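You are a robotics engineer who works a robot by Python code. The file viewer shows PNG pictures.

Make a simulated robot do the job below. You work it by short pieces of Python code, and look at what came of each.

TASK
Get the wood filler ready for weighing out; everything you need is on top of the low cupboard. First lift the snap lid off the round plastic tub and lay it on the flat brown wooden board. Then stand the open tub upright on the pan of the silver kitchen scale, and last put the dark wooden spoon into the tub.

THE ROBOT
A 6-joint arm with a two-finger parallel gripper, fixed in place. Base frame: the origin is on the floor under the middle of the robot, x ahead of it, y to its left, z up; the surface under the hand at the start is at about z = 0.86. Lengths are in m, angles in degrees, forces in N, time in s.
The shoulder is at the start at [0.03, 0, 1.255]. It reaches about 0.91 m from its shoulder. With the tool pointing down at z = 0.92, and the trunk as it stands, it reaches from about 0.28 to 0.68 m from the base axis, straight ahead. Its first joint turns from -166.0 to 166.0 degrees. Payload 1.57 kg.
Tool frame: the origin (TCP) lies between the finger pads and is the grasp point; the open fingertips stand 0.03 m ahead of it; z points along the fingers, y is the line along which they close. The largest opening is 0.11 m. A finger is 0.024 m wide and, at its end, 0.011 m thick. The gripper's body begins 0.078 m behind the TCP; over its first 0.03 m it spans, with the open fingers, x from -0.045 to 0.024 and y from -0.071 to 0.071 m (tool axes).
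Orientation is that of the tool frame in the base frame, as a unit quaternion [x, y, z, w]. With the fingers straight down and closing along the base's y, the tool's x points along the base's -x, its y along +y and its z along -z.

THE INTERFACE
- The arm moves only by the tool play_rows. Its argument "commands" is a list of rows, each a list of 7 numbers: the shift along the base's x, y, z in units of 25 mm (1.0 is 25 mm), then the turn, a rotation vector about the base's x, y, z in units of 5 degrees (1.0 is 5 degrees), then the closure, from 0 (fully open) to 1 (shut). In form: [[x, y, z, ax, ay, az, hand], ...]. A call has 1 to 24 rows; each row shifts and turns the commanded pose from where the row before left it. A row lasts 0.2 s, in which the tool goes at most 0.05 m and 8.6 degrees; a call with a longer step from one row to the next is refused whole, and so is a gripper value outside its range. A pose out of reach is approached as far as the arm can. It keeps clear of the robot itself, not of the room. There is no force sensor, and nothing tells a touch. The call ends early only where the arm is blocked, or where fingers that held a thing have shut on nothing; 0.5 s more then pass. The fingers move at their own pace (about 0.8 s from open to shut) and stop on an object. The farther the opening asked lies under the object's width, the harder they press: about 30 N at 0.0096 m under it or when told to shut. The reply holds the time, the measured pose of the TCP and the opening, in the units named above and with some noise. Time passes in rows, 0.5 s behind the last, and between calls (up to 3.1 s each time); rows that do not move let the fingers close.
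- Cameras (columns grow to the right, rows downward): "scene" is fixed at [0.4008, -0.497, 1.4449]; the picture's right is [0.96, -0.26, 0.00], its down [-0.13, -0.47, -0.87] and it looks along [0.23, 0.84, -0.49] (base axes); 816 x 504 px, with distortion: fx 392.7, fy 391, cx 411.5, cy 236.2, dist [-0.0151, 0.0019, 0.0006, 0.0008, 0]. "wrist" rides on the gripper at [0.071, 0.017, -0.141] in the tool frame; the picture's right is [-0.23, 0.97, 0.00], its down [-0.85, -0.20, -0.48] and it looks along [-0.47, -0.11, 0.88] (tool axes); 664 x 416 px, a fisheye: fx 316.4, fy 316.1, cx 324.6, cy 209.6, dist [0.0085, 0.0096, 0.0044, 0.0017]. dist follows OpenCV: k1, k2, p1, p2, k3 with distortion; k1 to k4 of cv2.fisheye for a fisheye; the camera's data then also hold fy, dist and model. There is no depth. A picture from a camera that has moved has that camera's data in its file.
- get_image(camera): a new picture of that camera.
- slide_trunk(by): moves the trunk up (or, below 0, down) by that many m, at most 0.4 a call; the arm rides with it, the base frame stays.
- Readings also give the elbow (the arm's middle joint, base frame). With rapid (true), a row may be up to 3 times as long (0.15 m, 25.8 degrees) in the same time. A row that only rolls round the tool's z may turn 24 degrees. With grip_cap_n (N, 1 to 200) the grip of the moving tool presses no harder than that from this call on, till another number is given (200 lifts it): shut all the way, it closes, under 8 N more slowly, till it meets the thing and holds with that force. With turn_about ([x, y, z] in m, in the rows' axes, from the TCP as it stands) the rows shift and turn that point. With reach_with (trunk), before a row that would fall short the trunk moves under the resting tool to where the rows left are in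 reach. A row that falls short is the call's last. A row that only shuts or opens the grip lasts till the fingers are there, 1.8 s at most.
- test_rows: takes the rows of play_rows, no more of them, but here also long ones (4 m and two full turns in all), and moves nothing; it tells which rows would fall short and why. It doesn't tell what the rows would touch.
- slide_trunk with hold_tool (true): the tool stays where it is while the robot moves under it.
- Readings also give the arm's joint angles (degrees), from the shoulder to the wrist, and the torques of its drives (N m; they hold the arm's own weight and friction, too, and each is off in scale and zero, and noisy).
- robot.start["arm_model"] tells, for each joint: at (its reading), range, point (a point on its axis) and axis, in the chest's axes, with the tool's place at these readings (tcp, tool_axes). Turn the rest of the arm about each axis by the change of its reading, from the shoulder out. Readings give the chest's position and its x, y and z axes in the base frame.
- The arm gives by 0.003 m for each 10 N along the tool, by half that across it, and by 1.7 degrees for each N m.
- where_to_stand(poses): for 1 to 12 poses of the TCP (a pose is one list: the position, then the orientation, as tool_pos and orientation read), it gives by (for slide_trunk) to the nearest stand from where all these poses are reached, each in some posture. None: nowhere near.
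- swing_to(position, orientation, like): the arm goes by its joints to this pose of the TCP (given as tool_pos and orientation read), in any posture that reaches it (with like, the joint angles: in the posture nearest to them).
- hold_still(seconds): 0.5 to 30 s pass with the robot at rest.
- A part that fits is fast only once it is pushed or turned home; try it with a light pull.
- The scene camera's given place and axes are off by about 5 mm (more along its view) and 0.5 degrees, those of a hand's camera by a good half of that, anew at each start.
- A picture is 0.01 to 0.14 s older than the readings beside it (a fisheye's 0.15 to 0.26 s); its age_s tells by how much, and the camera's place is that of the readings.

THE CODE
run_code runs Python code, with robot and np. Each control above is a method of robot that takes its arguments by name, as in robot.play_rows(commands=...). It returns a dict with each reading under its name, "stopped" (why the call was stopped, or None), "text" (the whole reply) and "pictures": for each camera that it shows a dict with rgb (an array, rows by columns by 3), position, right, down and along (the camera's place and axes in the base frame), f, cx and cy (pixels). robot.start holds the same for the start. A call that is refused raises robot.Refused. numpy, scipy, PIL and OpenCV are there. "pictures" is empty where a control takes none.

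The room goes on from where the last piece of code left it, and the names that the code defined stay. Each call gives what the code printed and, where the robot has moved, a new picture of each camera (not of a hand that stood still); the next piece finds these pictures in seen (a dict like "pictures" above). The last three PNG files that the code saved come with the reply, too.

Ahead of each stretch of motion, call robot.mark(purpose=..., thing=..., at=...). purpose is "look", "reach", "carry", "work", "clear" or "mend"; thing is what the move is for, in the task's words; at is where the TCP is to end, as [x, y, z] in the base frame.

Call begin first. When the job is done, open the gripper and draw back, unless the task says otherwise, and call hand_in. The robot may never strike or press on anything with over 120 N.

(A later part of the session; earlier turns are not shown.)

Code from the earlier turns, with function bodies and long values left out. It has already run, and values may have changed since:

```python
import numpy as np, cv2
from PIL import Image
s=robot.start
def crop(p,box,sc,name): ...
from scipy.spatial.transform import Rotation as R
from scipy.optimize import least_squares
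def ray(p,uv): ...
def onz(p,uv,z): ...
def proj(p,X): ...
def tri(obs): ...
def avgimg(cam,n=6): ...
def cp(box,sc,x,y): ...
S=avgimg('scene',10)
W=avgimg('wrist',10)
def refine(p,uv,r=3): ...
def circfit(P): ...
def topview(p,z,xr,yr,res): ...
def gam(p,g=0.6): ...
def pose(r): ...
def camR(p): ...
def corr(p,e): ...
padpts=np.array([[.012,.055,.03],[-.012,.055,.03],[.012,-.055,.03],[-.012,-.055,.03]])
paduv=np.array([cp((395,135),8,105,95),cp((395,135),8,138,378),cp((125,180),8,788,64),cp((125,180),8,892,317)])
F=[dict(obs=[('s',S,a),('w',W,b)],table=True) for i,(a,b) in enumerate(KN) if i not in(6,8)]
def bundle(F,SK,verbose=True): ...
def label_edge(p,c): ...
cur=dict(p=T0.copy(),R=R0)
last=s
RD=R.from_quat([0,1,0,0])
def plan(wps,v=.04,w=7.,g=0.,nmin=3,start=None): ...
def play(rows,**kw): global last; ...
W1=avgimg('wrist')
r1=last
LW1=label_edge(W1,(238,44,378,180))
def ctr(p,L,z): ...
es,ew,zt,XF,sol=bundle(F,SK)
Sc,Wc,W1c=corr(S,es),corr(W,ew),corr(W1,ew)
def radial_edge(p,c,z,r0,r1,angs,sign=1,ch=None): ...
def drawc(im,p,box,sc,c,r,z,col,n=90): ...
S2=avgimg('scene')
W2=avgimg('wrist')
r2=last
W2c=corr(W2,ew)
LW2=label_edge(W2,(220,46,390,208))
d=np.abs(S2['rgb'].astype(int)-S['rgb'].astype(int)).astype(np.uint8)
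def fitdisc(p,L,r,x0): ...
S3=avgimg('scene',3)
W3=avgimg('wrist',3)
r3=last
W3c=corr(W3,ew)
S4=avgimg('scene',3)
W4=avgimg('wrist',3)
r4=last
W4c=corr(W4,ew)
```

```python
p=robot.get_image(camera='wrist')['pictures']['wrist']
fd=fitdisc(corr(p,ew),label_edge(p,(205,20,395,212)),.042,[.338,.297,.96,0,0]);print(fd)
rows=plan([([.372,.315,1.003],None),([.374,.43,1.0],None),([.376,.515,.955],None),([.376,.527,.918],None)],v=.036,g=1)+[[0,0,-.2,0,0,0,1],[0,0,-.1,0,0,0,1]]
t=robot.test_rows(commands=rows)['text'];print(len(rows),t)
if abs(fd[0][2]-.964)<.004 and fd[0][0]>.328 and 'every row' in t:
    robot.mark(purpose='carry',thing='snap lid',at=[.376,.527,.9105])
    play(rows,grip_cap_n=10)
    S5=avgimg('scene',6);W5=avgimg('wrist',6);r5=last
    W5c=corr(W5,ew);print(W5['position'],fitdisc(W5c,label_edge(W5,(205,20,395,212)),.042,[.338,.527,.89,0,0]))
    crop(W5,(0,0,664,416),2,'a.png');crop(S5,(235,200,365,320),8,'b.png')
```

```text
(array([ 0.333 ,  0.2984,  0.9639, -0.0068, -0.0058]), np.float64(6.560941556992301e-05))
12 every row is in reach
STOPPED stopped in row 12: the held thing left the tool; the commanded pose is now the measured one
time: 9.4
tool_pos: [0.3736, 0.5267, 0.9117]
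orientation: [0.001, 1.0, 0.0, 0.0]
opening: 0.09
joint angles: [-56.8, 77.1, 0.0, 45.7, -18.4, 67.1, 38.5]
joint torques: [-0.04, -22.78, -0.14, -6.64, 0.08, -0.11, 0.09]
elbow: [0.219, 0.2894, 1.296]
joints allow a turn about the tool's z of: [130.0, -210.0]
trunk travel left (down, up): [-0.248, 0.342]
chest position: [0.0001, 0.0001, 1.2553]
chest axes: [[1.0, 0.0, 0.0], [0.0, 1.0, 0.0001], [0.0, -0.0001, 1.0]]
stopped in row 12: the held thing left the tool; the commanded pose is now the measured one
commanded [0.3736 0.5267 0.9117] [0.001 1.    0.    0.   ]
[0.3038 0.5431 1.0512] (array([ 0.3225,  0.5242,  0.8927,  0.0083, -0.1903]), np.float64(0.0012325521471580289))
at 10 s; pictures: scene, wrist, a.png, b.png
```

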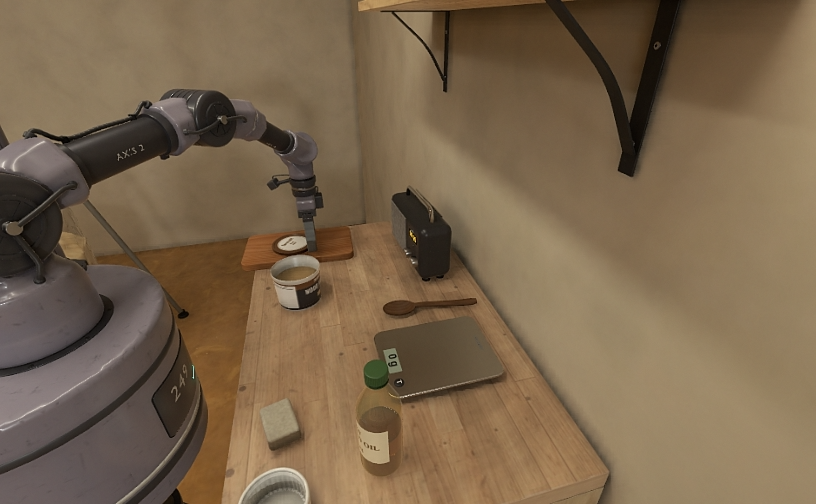

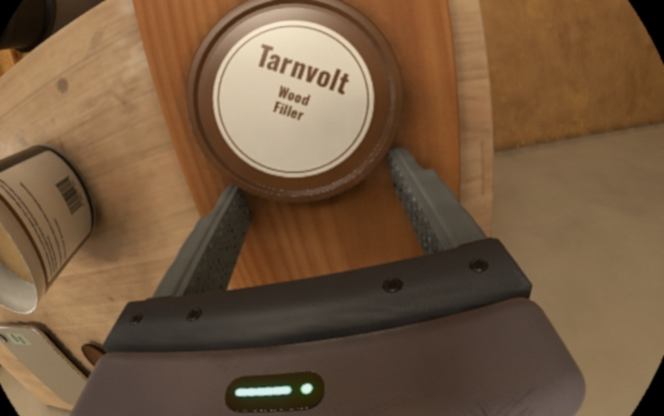

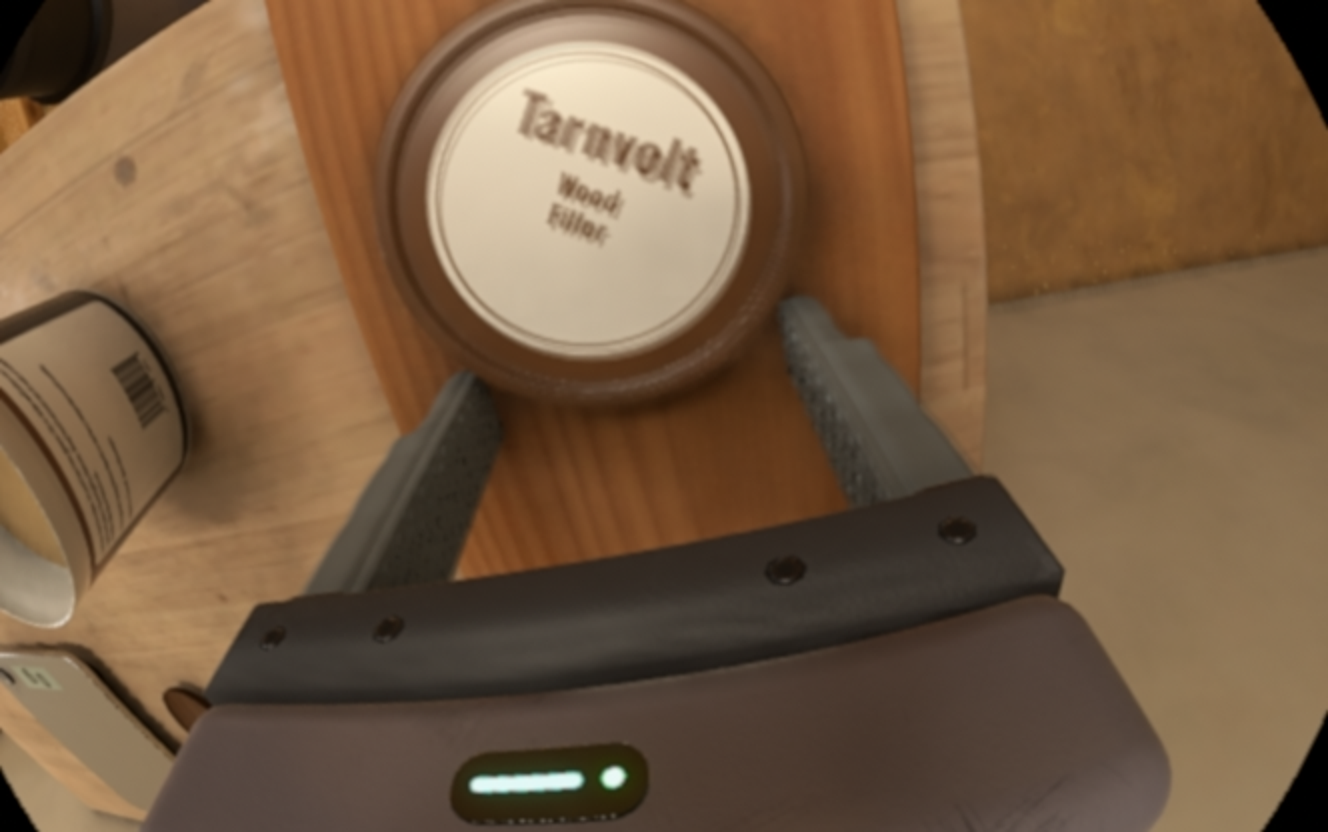

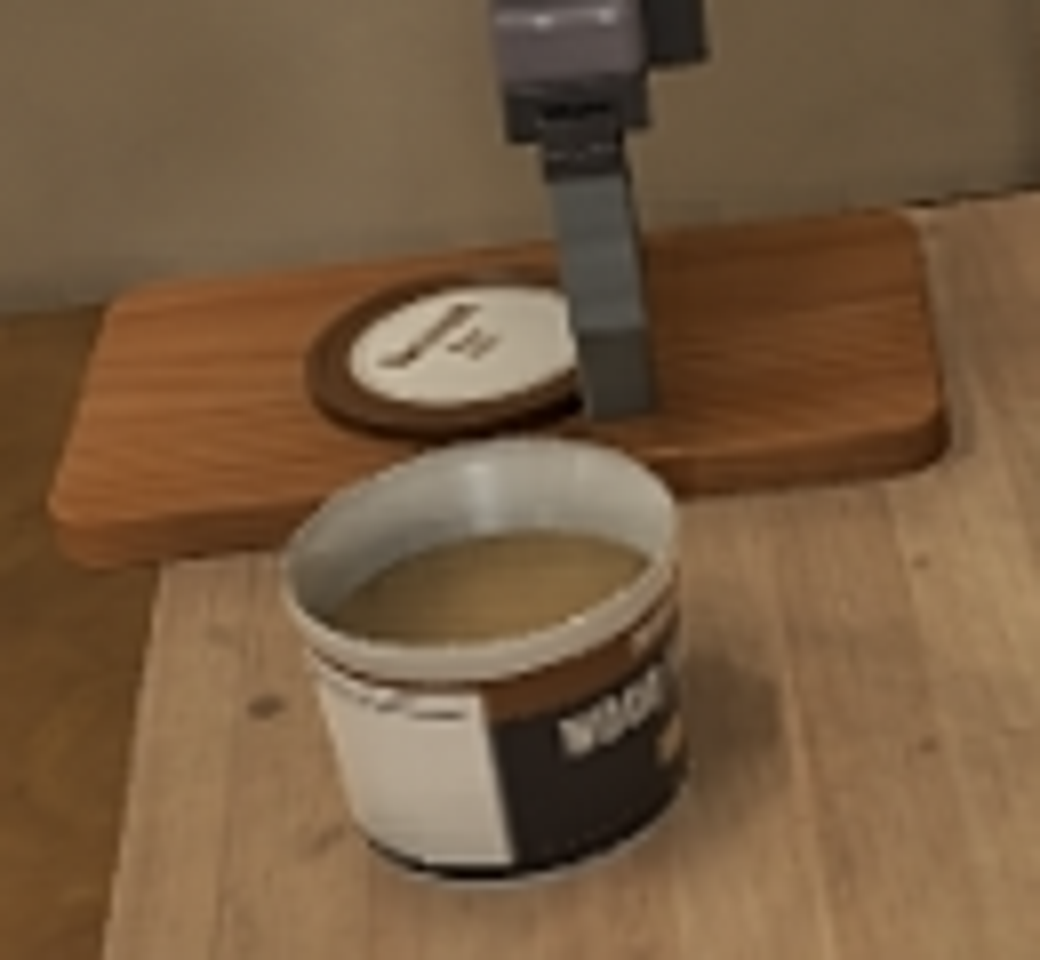

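```python
S5=avgimg('scene',8);W5=avgimg('wrist',8)
W5c=corr(W5,ew);S5c=corr(S5,es)
L5=radial_edge(W5c,[.321,.526],.886,.036,.048,range(0,360,4),sign=-1,ch=2)
print(W5['position'],circfit(L5))
print(fitdisc(W5c,np.repeat(proj(W5c,L5),10,0),.042,[.32,.527,.886,0,0]))
crop(W5,(0,0,664,416),2,'a.png');crop(S5,(235,200,365,320),8,'b.png');crop(S5,(262,245,332,315),15,'c.png')
```

```text
[0.3037 0.543  1.0513] (array([0.3187, 0.5266]), np.float64(0.04372192321177455), np.float64(0.0032706742498558204))
(array([ 0.3169,  0.5248,  0.8999, -0.0151, -0.3404]), np.float64(0.002689160100636604))
at 12 s; pictures: a.png, b.png, c.png
```

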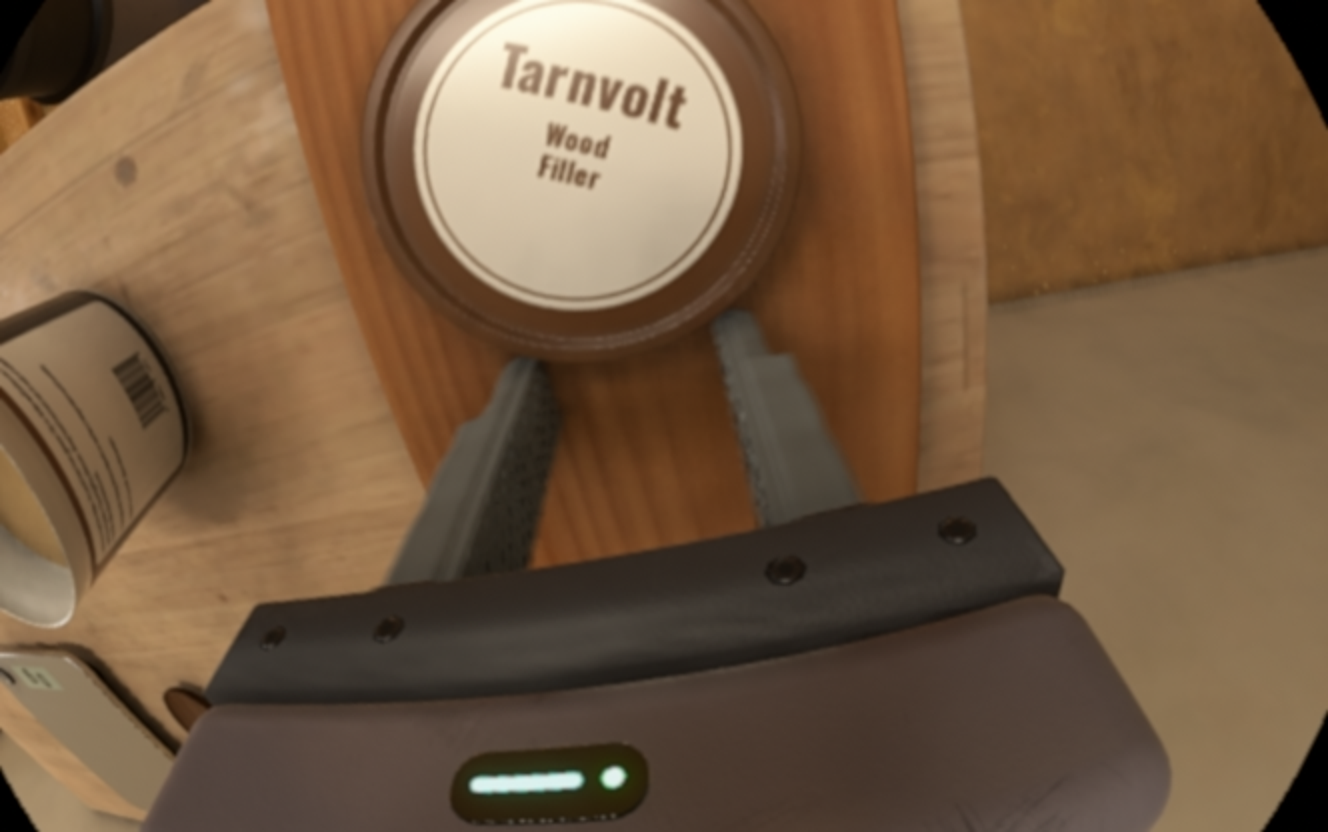

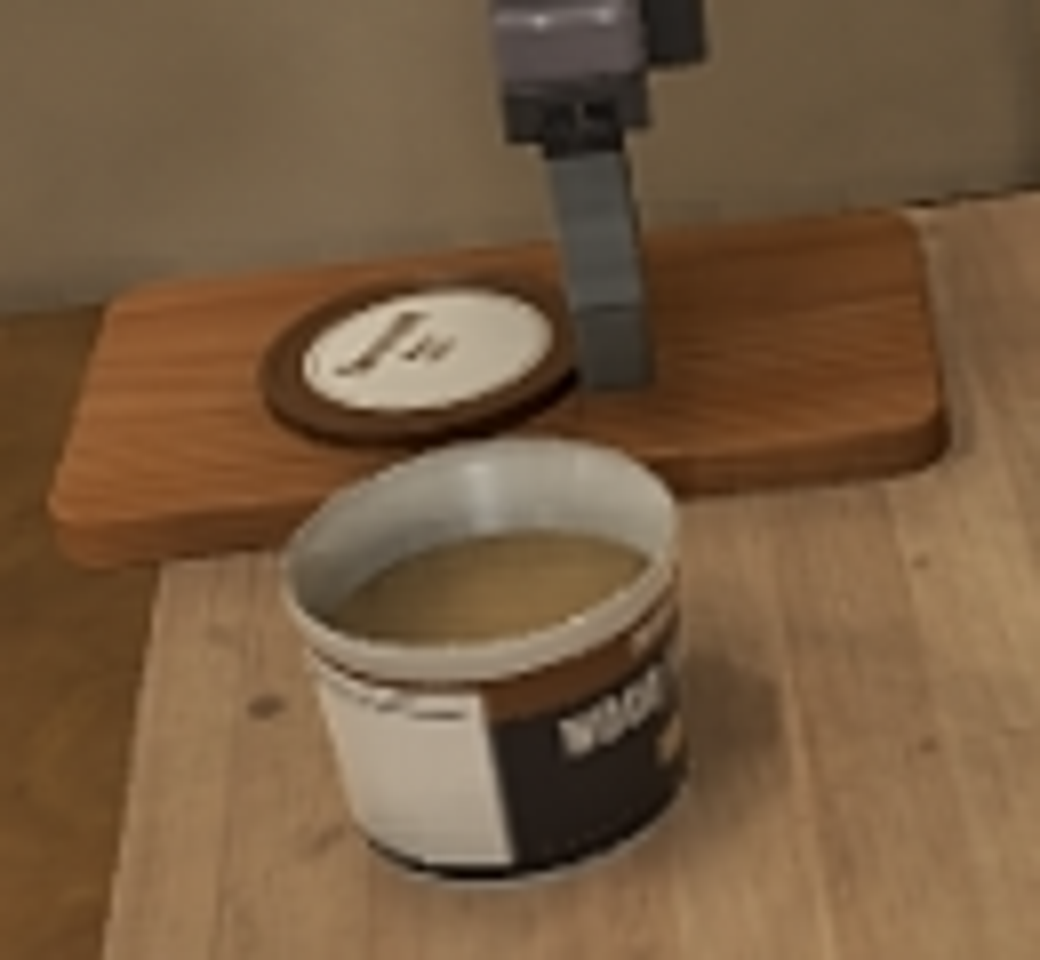

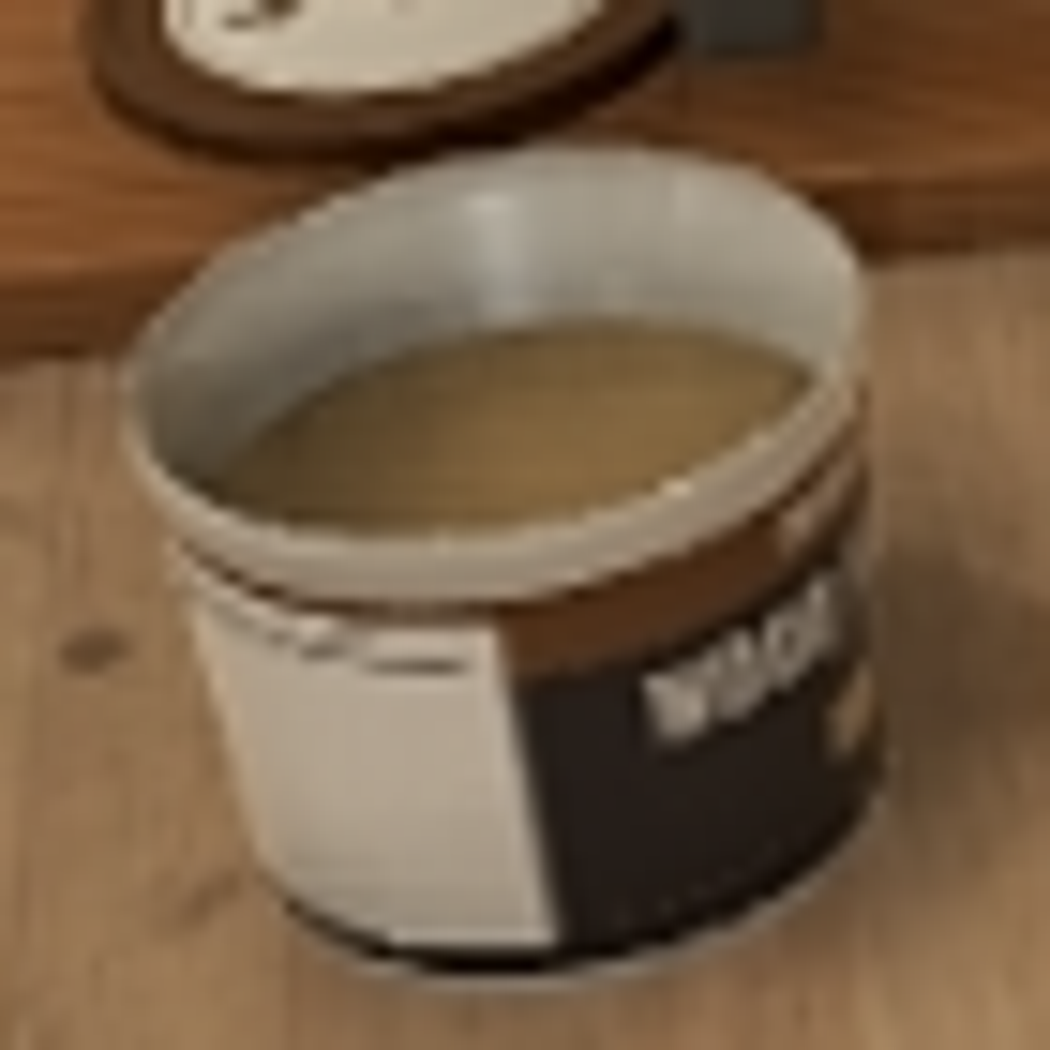

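```python
pts=[cp((262,245),15,*q) for q in [(123,390),(200,292),(330,202),(450,160),(580,143),(700,155),(800,200),(862,290)]]
for z in(.945,.948): print('rim',z,circfit(onz(S5c,pts,z)))
pts=[cp((262,245),15,*q) for q in [(270,895),(370,968),(510,992),(660,972),(800,910),(882,815)]]
print('bottom',circfit(onz(S5c,pts,zt)))
robot.mark(purpose='clear',thing='snap lid',at=[.378,.52,.96])
full=plan([([.378,.52,.96],RD,.4),([.36,.45,1.005],RD,.5),([.336,.349,1.012],RD,.6)],v=.036,g=.4)
print(len(full),np.round(full,2))
print(robot.test_rows(commands=full)['text'])
p=robot.get_image(camera='wrist')['pictures']['wrist'];crop(p,(0,0,664,416),1,'c.png')
robot.mark(purpose='clear',thing='snap lid',at=[float(x) for x in cur['p']])
play([[0,0,0,0,0,0,.4]])
robot.mark(purpose='reach',thing='round plastic tub',at=[.336,.349,.955])
play(full)
S6=avgimg('scene',6);W6=avgimg('wrist',6);r6=last
crop(W6,(0,0,664,416),2,'a.png');crop(S6,(235,200,365,320),8,'b.png')
```

```text
rim 0.945 (array([0.3373, 0.301 ]), np.float64(0.05426831107553189), np.float64(0.0013171826212560688))
rim 0.948 (array([0.3377, 0.2962]), np.float64(0.05394289935209034), np.float64(0.0013092843347906054))
bottom (array([0.3374, 0.2996]), np.float64(0.050083479143645505), np.float64(0.0005684776845345742))
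9 [[ 0.07 -0.01  0.44  0.    0.    0.    0.4 ]
 [ 0.1  -0.14  1.07  0.    0.    0.01  0.4 ]
 [-0.11 -0.68  1.18  0.    0.    0.01  0.43]
 [-0.32 -1.16  0.72  0.    0.    0.    0.47]
 [-0.34 -1.3   0.36  0.    0.    0.    0.51]
 [-0.33 -1.36  0.15  0.    0.    0.    0.54]
 [-0.32 -1.36  0.08  0.    0.    0.    0.57]
 [-0.19 -0.82  0.02  0.    0.    0.    0.59]
 [-0.06 -0.27  0.    0.    0.    0.    0.6 ]]
every row is in reach
time: 13.0
tool_pos: [0.3735, 0.5266, 0.9118]
orientation: [0.001, 1.0, 0.0, 0.0]
opening: 0.0664
joint angles: [-56.8, 77.1, 0.0, 45.8, -18.3, 67.1, 38.5]
joint torques: [-0.23, -23.6, -0.1, -6.48, 0.04, -0.02, 0.06]
elbow: [0.219, 0.2894, 1.296]
joints allow a turn about the tool's z of: [130.0, -210.0]
trunk travel left (down, up): [-0.248, 0.342]
chest position: [0.0001, 0.0002, 1.2553]
chest axes: [[1.0, 0.0, 0.0], [0.0, 1.0, 0.0], [0.0, 0.0, 1.0]]
commanded [0.3736 0.5267 0.9117] [0.001 1.    0.    0.   ]
time: 15.2
tool_pos: [0.3363, 0.3499, 1.0113]
orientation: [-0.002, 1.0, 0.001, -0.002]
opening: 0.0442
joint angles: [-48.7, 40.7, 0.0, 104.0, -10.3, 41.0, 37.5]
joint torques: [0.14, -16.81, -0.36, -4.98, -0.04, -0.11, 0.03]
elbow: [0.1966, 0.1881, 1.4916]
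joints allow a turn about the tool's z of: [130.0, -210.0]
trunk travel left (down, up): [-0.248, 0.342]
chest position: [0.0001, -0.0001, 1.2553]
chest axes: [[1.0, 0.0, 0.0], [0.0, 1.0, 0.0003], [0.0, -0.0003, 1.0]]
commanded [0.336 0.349 1.012] [0. 1. 0. 0.]
at 15 s; pictures: scene, wrist, c.png, a.png, b.png
```

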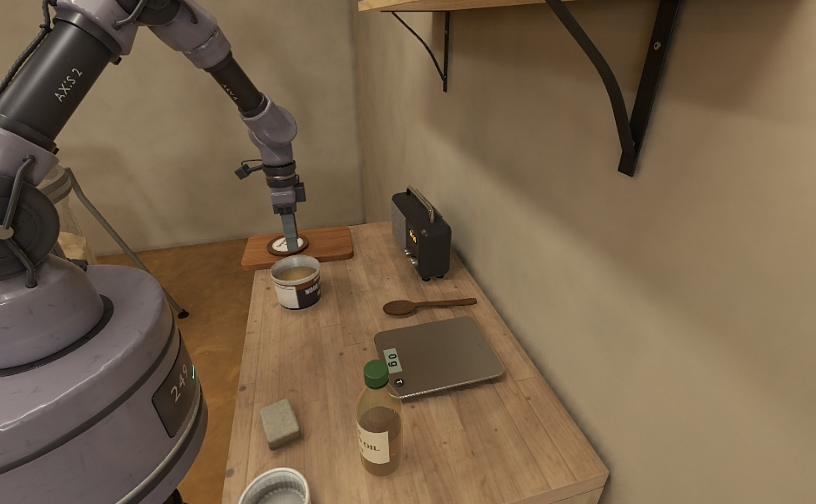

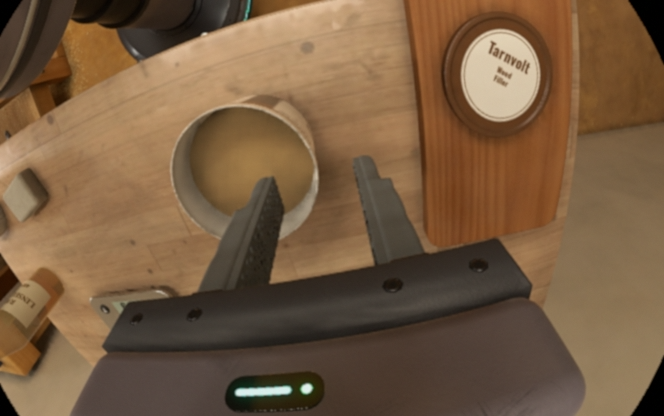

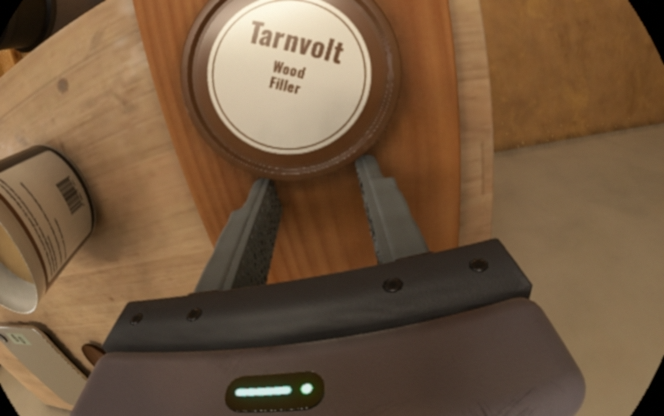

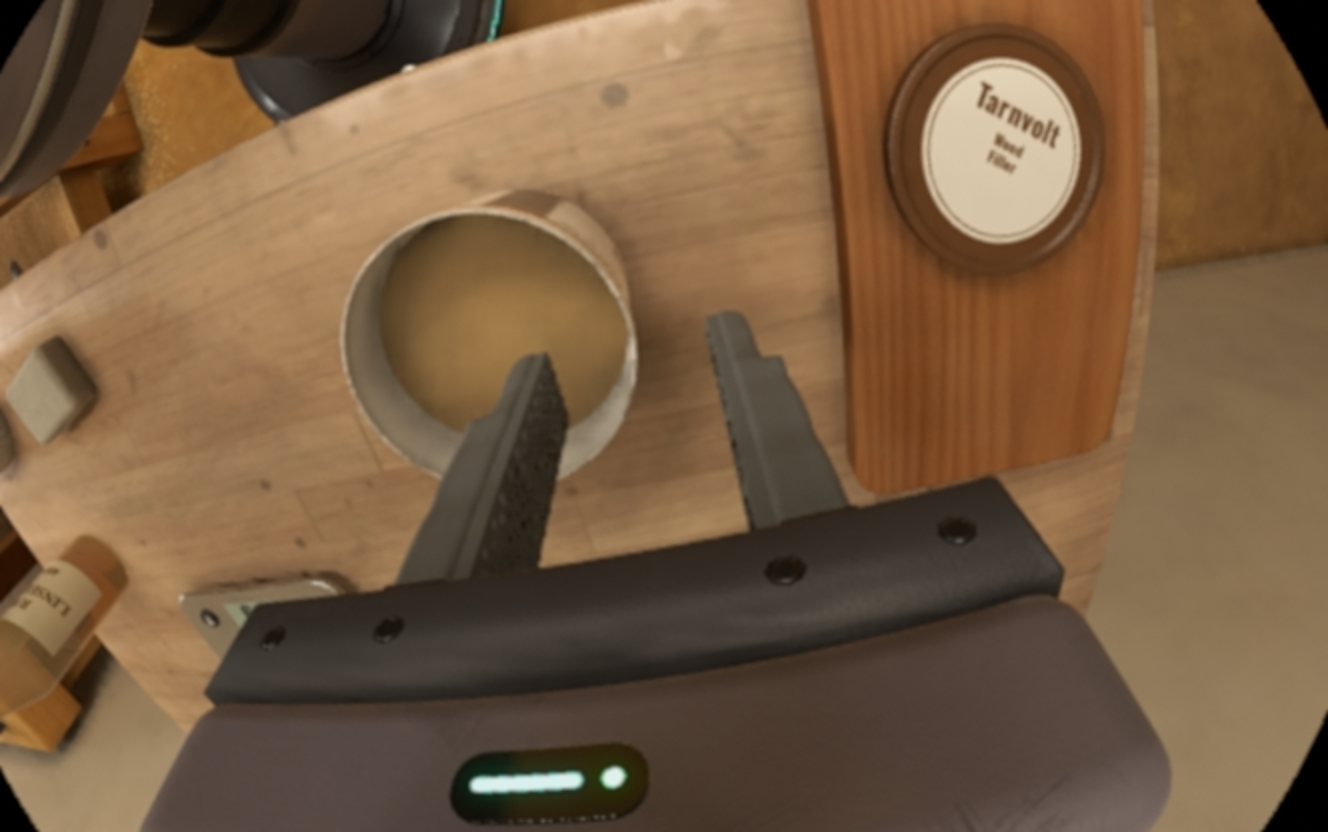

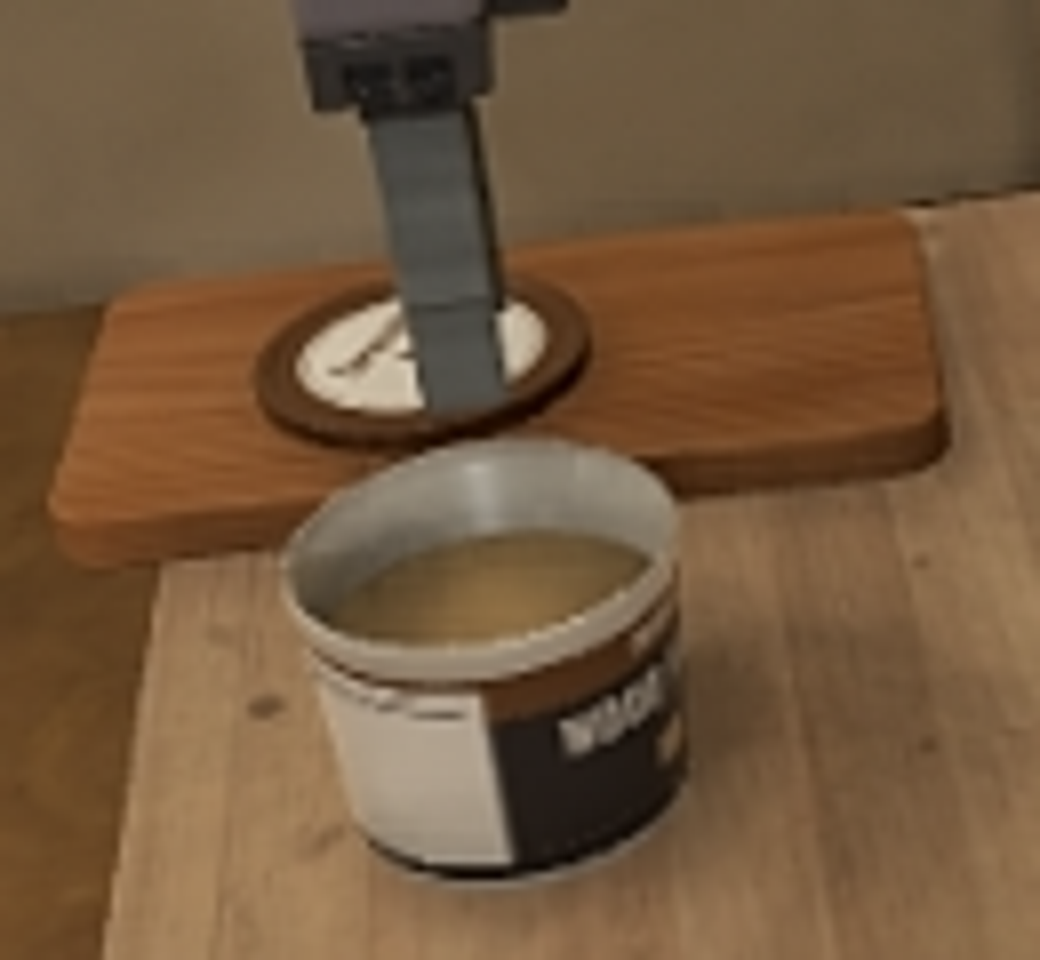

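```python
W6c=corr(W6,ew);S6c=corr(S6,es);print(W6['position'])
print('lid',fitdisc(W6c,label_edge(W6,(456,24,545,126)),.042,[.31,.527,.886,0,0]))
print('knots',proj(W6c,XF)*2)
im=topview(W6c,.947,(.26,.41),(.22,.37),.00015)
cv2.circle(im,(int((.37-.297)/.00015),int((.41-.336)/.00015)),int(.054/.00015),(0,255,0),1)
Image.fromarray(im).save('a.png')
im=cv2.resize(W6['rgb'][85:250,160:330],None,fx=6,fy=6,interpolation=cv2.INTER_CUBIC)
c=[.336,.297]
drawc(im,W6c,(160,85),6,c,.054,.947,(0,255,0));drawc(im,W6c,(160,85),6,c,.0505,.915,(255,0,0));drawc(im,W6c,(160,85),6,c,.0495,.858,(0,0,255))
Image.fromarray(im).save('b.png')
im=cv2.resize(S6['rgb'][245:315,262:332],None,fx=15,fy=15,interpolation=cv2.INTER_CUBIC)
drawc(im,S6c,(262,245),15,c,.054,.947,(0,255,0));drawc(im,S6c,(262,245),15,c,.0505,.915,(255,0,0));drawc(im,S6c,(262,245),15,c,.0495,.858,(0,0,255))
Image.fromarray(im).save('c.png')
```

```text
[0.2655 0.3649 1.1514]
lid (array([ 0.3077,  0.5216,  0.8898,  0.0072, -0.0035]), np.float64(6.62056504680094e-05))
knots [[270.9989 485.1092]
 [304.977  542.7428]
 [107.4498 240.8613]
 [676.8993 603.1052]
 [617.9153 742.8441]
 [578.6798 491.4242]
 [626.6664  93.5822]
 [214.214  619.0832]
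 [494.5786 368.1851]]
at 15 s; pictures: a.png, b.png, c.png
```

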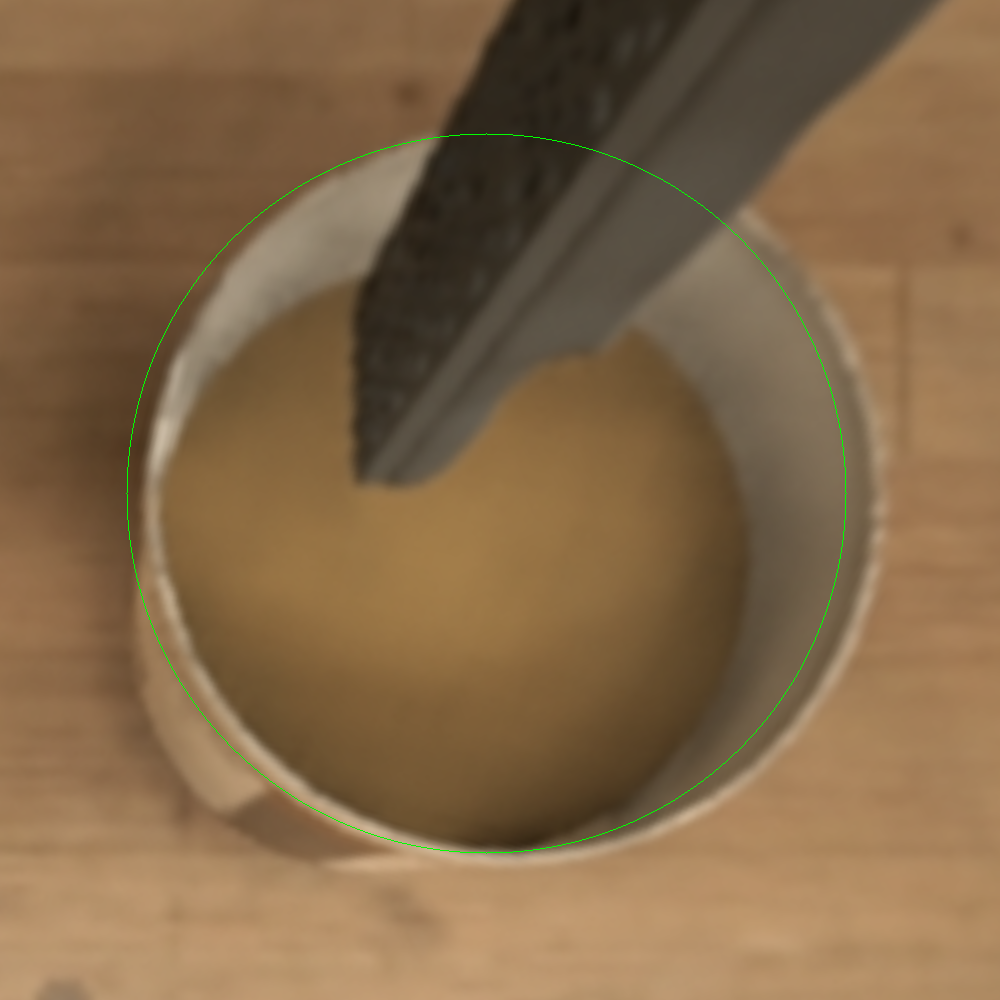

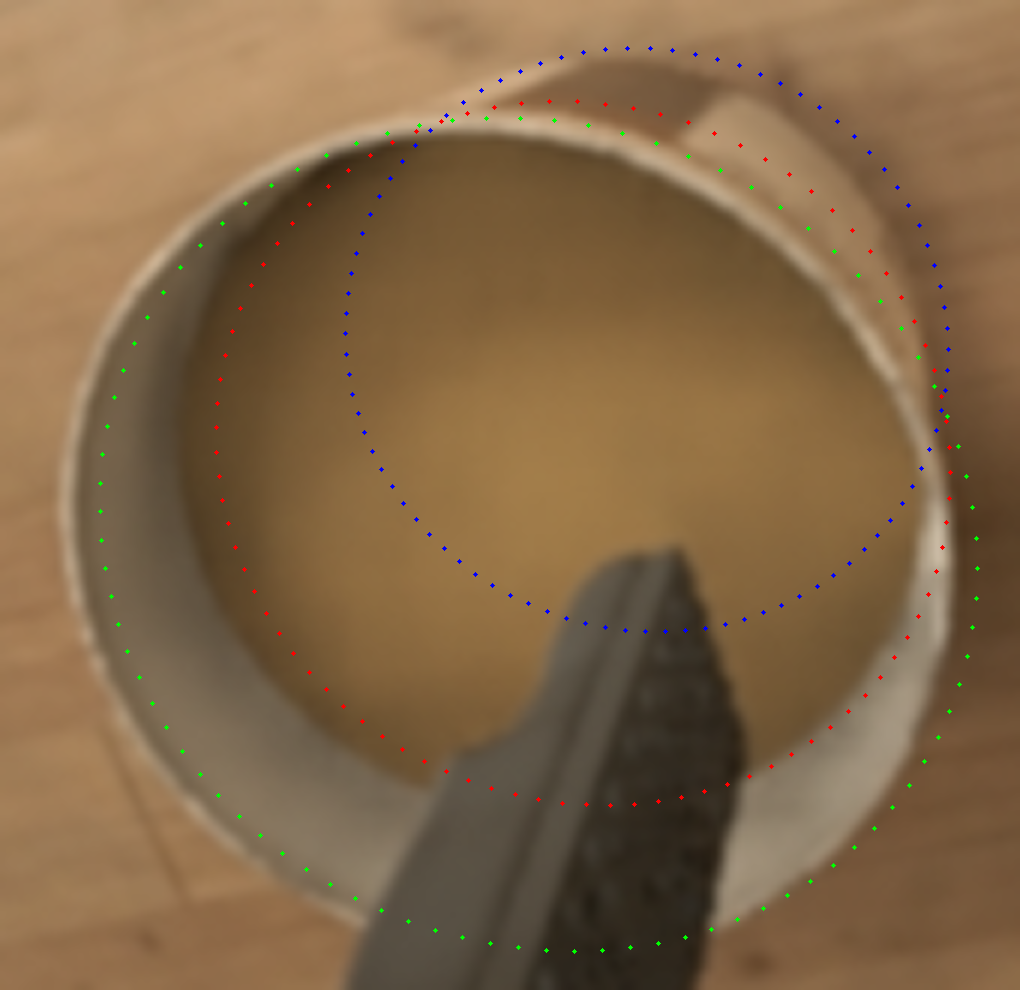

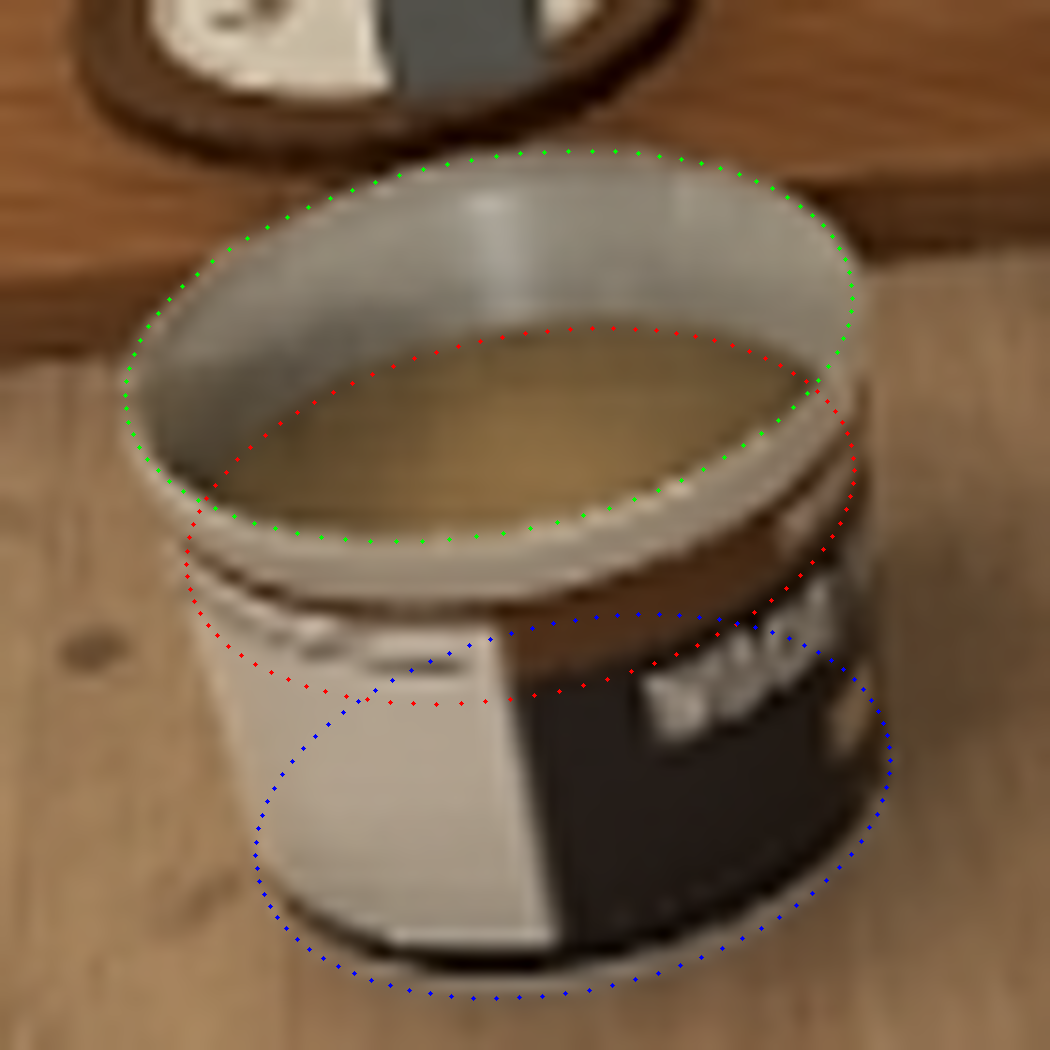

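```python
am=s['arm_model']
def fk(r):
    q=np.array(r['joint angles'])-np.array(am['at']);p=np.array(am['tcp']);M=R.from_matrix(np.array(am['tool_axes']).T)
    for i in range(6,-1,-1):
        ax=np.array(am['axis'][i])
        if not ax.any(): continue
        Q=R.from_rotvec(ax*q[i],degrees=True);o=np.array(am['point'][i]);p=o+Q.apply(p-o);M=Q*M
    C=R.from_matrix(np.array(r['chest axes']).T)
    return np.array(r['chest position'])+C.apply(p),C*M
views=[(W,s),(W1,r1),(W2,r2),(W3,r3),(W4,r4),(W5,r5),(W6,r6)]
cs=[];Ms=[]
for p,r in views:
    t,q=fk(r);cs.append(q.inv().apply(p['position']-t));Ms.append(q.inv()*R.from_matrix(camR(p)))
    print(t,np.array(r['tool_pos']),(q*RD.inv()).as_rotvec(degrees=True),cs[-1],(Ms[-1]*Ms[0].inv()).as_rotvec(degrees=True))
cT=np.mean(cs,0);MT=R.concatenate(Ms).mean()
def toolof(p):
    q=R.from_matrix(camR(p))*MT.inv();return p['position']-q.apply(cT),q
print(toolof(W6)[0],(toolof(W6)[1]*RD.inv()).as_rotvec(degrees=True))
```

```text
[0.3823 0.2801 1.2423] [0.383  0.2799 1.2422] [-0.0281  0.0079  0.0128] [ 0.0706  0.0167 -0.1405] [0. 0. 0.]
[0.3738 0.2969 1.0152] [0.3716 0.2968 1.0145] [-0.0032  0.0459 -0.0763] [ 0.0708  0.0161 -0.1387] [ 0.0259 -0.0651 -0.1387]
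[0.3718 0.2972 0.9724] [0.3716 0.2978 0.9712] [ 0.1194 -0.1167 -0.1579] [ 0.0713  0.0166 -0.1407] [-0.0179  0.0101  0.0237]
[0.3711 0.2978 0.9696] [0.3706 0.2977 0.969 ] [ 0.1097 -0.0838  0.1043] [ 0.071   0.0149 -0.1405] [-0.0028 -0.0473 -0.0235]
[0.371  0.2986 0.9846] [0.3711 0.2979 0.9839] [0.1414 0.1473 0.0687] [ 0.071   0.017  -0.1399] [-0.034  -0.0684 -0.1646]
[0.3746 0.5261 0.9124] [0.3736 0.5267 0.9117] [-0.0067 -0.0461 -0.0178] [ 0.0708  0.0168 -0.139 ] [-0.042   0.0375  0.0448]
[0.336  0.3492 1.0112] [0.3363 0.3499 1.0113] [0.1226 0.1291 0.3748] [ 0.0707  0.0165 -0.14  ] [-0.0604 -0.0266  0.0965]
[0.3362 0.3493 1.0113] [0.1642 0.1257 0.2552]
at 15 s; pictures: none, as the robot has not moved
```

```python
for i,uv in [(0,(265,485)),(1,(300,542)),(2,(100,240)),(5,(572,490)),(6,(614,95))]:
    F[i]['obs'].append(('w',W6,refine(W6,cp((0,0),2,*uv),4) if i!=6 else np.array(cp((0,0),2,*uv))))
F[7]['obs'].append(('w',W6,cp((0,0),2,210,618)))
F[6]['obs'].append(('w',W5,cp((0,0),2,125,170)))
F[0]['obs'].append(('w',W2,refine(W2,(143,229),4)));F[2]['obs'].append(('w',W2,refine(W2,(48,85),4)))
F[8]['obs'].append(('w',W2,ctr(W2c,LW2,.95)))
WV=[W,W1,W2,W5,W6]
SK=[(fk(s)[0]+[-.012,-.064,-.03],cp((225,0),6,410,1002)),(fk(s)[0]+[.012,-.064,-.03],cp((225,0),6,492,996)),
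    (fk(r1)[0]+[-.012,-.064,-.0305],cp((245,190),8,484,619)),(fk(r1)[0]+[.012,-.064,-.0305],cp((245,190),8,573,610)),
    (fk(r6)[0]+[-.012,-.031,-.03],cp((235,200),8,426,413)),(fk(r2)[0]+[-.012,-.064,-.0305],cp((255,220),10,523,641))]
def bundle2():
    X0=[tri([(p,uv) for _,p,uv in f['obs']])[0] for f in F];nv=len(WV)
    def res(v):
        es,ew,zt=v[:6],v[6:12],v[12];E=v[13:13+6*nv].reshape(nv,6);X=v[13+6*nv:].reshape(-1,3);out=[]
        out+=list(es/np.array([.004,.004,.007,.006,.006,.006]));out+=list(ew/np.array([.0025,.0025,.004,.004,.004,.004]));out.append((zt-.86)/.004)
        out+=list((E/np.array([.0007]*3+[.0015]*3)).ravel())
        out+=list(((proj(corr(W,ew),toolof(W)[0]+toolof(W)[1].apply(padpts))-paduv)/1.2).ravel())
        Sc=corr(S,es)
        for P,uv in SK: out+=list((proj(Sc,P)[0]-uv)/.7)
        cache={id(p):corr(corr(p,ew),e) for p,e in zip(WV,E)};cache[id(S)]=Sc
        for f,x in zip(F,X):
            for c,p,uv in f['obs']: out+=list((proj(cache[id(p)],x)[0]-uv)/.5)
            if f['table']: out.append((x[2]-zt)/.0002)
        return np.array(out)
    return least_squares(res,np.r_[np.zeros(12),.86,np.zeros(6*nv),np.ravel(X0)],x_scale=.001,loss='soft_l1')
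so=bundle2();v=so.x;es,ew,zt=v[:6],v[6:12],v[12];E=v[13:43].reshape(5,6);XF=v[43:].reshape(-1,3)
print(es,ew,zt);print(E);print(XF);print(so.fun.round(1))
Sc=corr(S,es);S6c=corr(S6,es);Wc=corr(corr(W,ew),E[0]);W6c=corr(corr(W6,ew),E[4])
pts=[cp((160,85),6,*q) for q in [(60,500),(110,310),(250,175),(480,108),(700,172),(850,300),(955,560),(915,750),(720,930),(350,920),(150,760)]]
for z in (.947,.95): print('rim',z,circfit(onz(W6c,pts,z)))
print('logo',tri([(Sc,cp((225,200),5,1266,714)),(Wc,cp((150,160),5,449,548))]))
print('spoon tip',tri([(Sc,cp((350,270),6,198,232)),(Wc,cp((150,160),5,705,113))]))
print('spoon end',tri([(Sc,cp((350,270),6,760,182)),(Wc,cp((150,160),5,803,582))]))
print('scale',onz(Sc,[cp((350,270),6,*q) for q in [(135,380),(725,268),(932,622),(275,775)]],.878))
print('bottle cap',tri([(Sc,(376,369.5)),(Wc,(76,238))]))
print('wall/back edge',onz(Sc,[(608,472),(500,322),(455,252)],zt))
```

```text
[ 0.0012  0.0009 -0.0017  0.002  -0.0048  0.0026] [ 0.0045 -0.0029 -0.0005 -0.0034  0.0019  0.0019] 0.8589735513453409
[[ 0.0001 -0.      0.0003 -0.0003  0.0008 -0.0003]
 [ 0.     -0.0001 -0.0014  0.0006 -0.001   0.    ]
 [-0.0004  0.0003  0.0001 -0.0003 -0.0001  0.0001]
 [-0.0002 -0.     -0.0003  0.0001 -0.0004 -0.0001]
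 [ 0.0035  0.0001  0.     -0.0007  0.0012  0.0006]]
[[ 0.4105  0.09    0.859 ]
 [ 0.4581  0.0905  0.859 ]
 [ 0.2294  0.0515  0.859 ]
 [ 0.5553  0.3221  0.859 ]
 [ 0.7114  0.2412  0.859 ]
 [ 0.455   0.2861  0.859 ]
 [ 0.2579  0.3609  0.859 ]
 [ 0.5024 -0.0249  0.878 ]
 [ 0.3374  0.2978  0.9499]]
[ 0.3  0.2 -0.2  0.3 -0.8  0.4  1.8 -1.2 -0.1 -0.8  0.5  0.5 -0.3  0.1
 -0.   0.5 -0.2  0.5 -0.2  0.1 -0.2 -2.   0.4 -0.7  0.  -0.5  0.5  0.2
 -0.2 -0.1  0.  -0.3 -0.  -0.4  0.1 -0.3 -0.1  5.   0.1  0.  -0.5  0.8
  0.4 -1.3 -0.8 -0.7  1.   0.7 -1.2  1.1  0.2  0.3  0.1  0.1 -0.2 -0.1
 -0.   0.4 -0.7 -0.8 -0.5 -0.1 -0.4 -0.   0.   0.3 -0.3 -0.2  0.3  0.2
 -0.  -0.2  0.  -0.  -0.1  0.3  0.1 -0.2  0.   0.3  0.   1.   0.4 -0.1
  0.3 -1.4 -0.5  0.9 -0.3  0.3 -0.   0.2 -0.3  0.3  0.1  0.2  0.  -0.2
  0.1  0.   0.2 -0.  -0.1 -0.2  0.3 -0.1  0.2 -0.  -0.4  0.2 -0.1  0.1
 -0.4 -1.5  0.8  0.7 -0.3 -0.3 -0.1 -0.1 -0.   0.2  0.5 -0.2  0.  -0.1
 -0.3  0.5 -0.1  0.2 -0.  -0.3  0.3 -0.  -0.2  0.2]
rim 0.947 (array([0.3368, 0.2965]), np.float64(0.05576252779907758), np.float64(0.00028281420275532733))
rim 0.95 (array([0.3357, 0.2976]), np.float64(0.05494054953260731), np.float64(0.0002786453256026942))
logo (array([0.6792, 0.0313, 0.8759]), [0.0002, 0.0002])
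spoon tip (array([0.5165, 0.193 , 0.8702]), [0.0005, 0.0005])
spoon end (array([0.7368, 0.1712, 0.8652]), [0.0003, 0.0003])
scale [[ 0.4789  0.1119  0.878 ]
 [ 0.6968  0.1129  0.878 ]
 [ 0.6941 -0.0565  0.878 ]
 [ 0.489  -0.0577  0.878 ]]
bottle cap (array([ 0.448 , -0.1402,  1.0483]), [0.0006, 0.0006])
wall/back edge [[ 0.7654 -0.2513  0.859 ]
 [ 0.7594  0.0919  0.859 ]
 [ 0.769   0.3981  0.859 ]]
at 15 s; pictures: none, as the robot has not moved
```

```python
RT=R.from_euler('x',-3.5,degrees=True)*RD
robot.mark(purpose='reach',thing='round plastic tub',at=[.3365,.3508,.954])
rows=plan([([.3365,.3508,.954],RT,.68)],v=.02,g=.6)+[[0,0,0,0,0,0,1]]
print(len(rows));play(rows,grip_cap_n=200)
S7=avgimg('scene',4);W7=avgimg('wrist',4);r7=last
crop(W7,(100,60,420,320),4,'a.png');crop(S7,(255,220,345,320),10,'b.png')
```

```text
7
time: 17.6
tool_pos: [0.3366, 0.3493, 0.954]
orientation: [-0.001, 0.999, -0.034, 0.001]
opening: 0.0051
joint angles: [-50.1, 49.5, 0.0, 99.9, -14.6, 39.0, 43.8]
joint torques: [0.29, -18.45, -0.29, -5.72, 0.06, -0.26, -0.03]
elbow: [0.2151, 0.2172, 1.4487]
joints allow a turn about the tool's z of: [130.0, -210.0]
trunk travel left (down, up): [-0.248, 0.342]
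chest position: [-0.0001, 0.0, 1.2553]
chest axes: [[1.0, 0.0, 0.0001], [0.0, 1.0, 0.0001], [-0.0001, -0.0001, 1.0]]
commanded [0.3365 0.3508 0.954 ] [-0.      0.9995 -0.0305  0.    ]
at 18 s; pictures: scene, wrist, a.png, b.png
```

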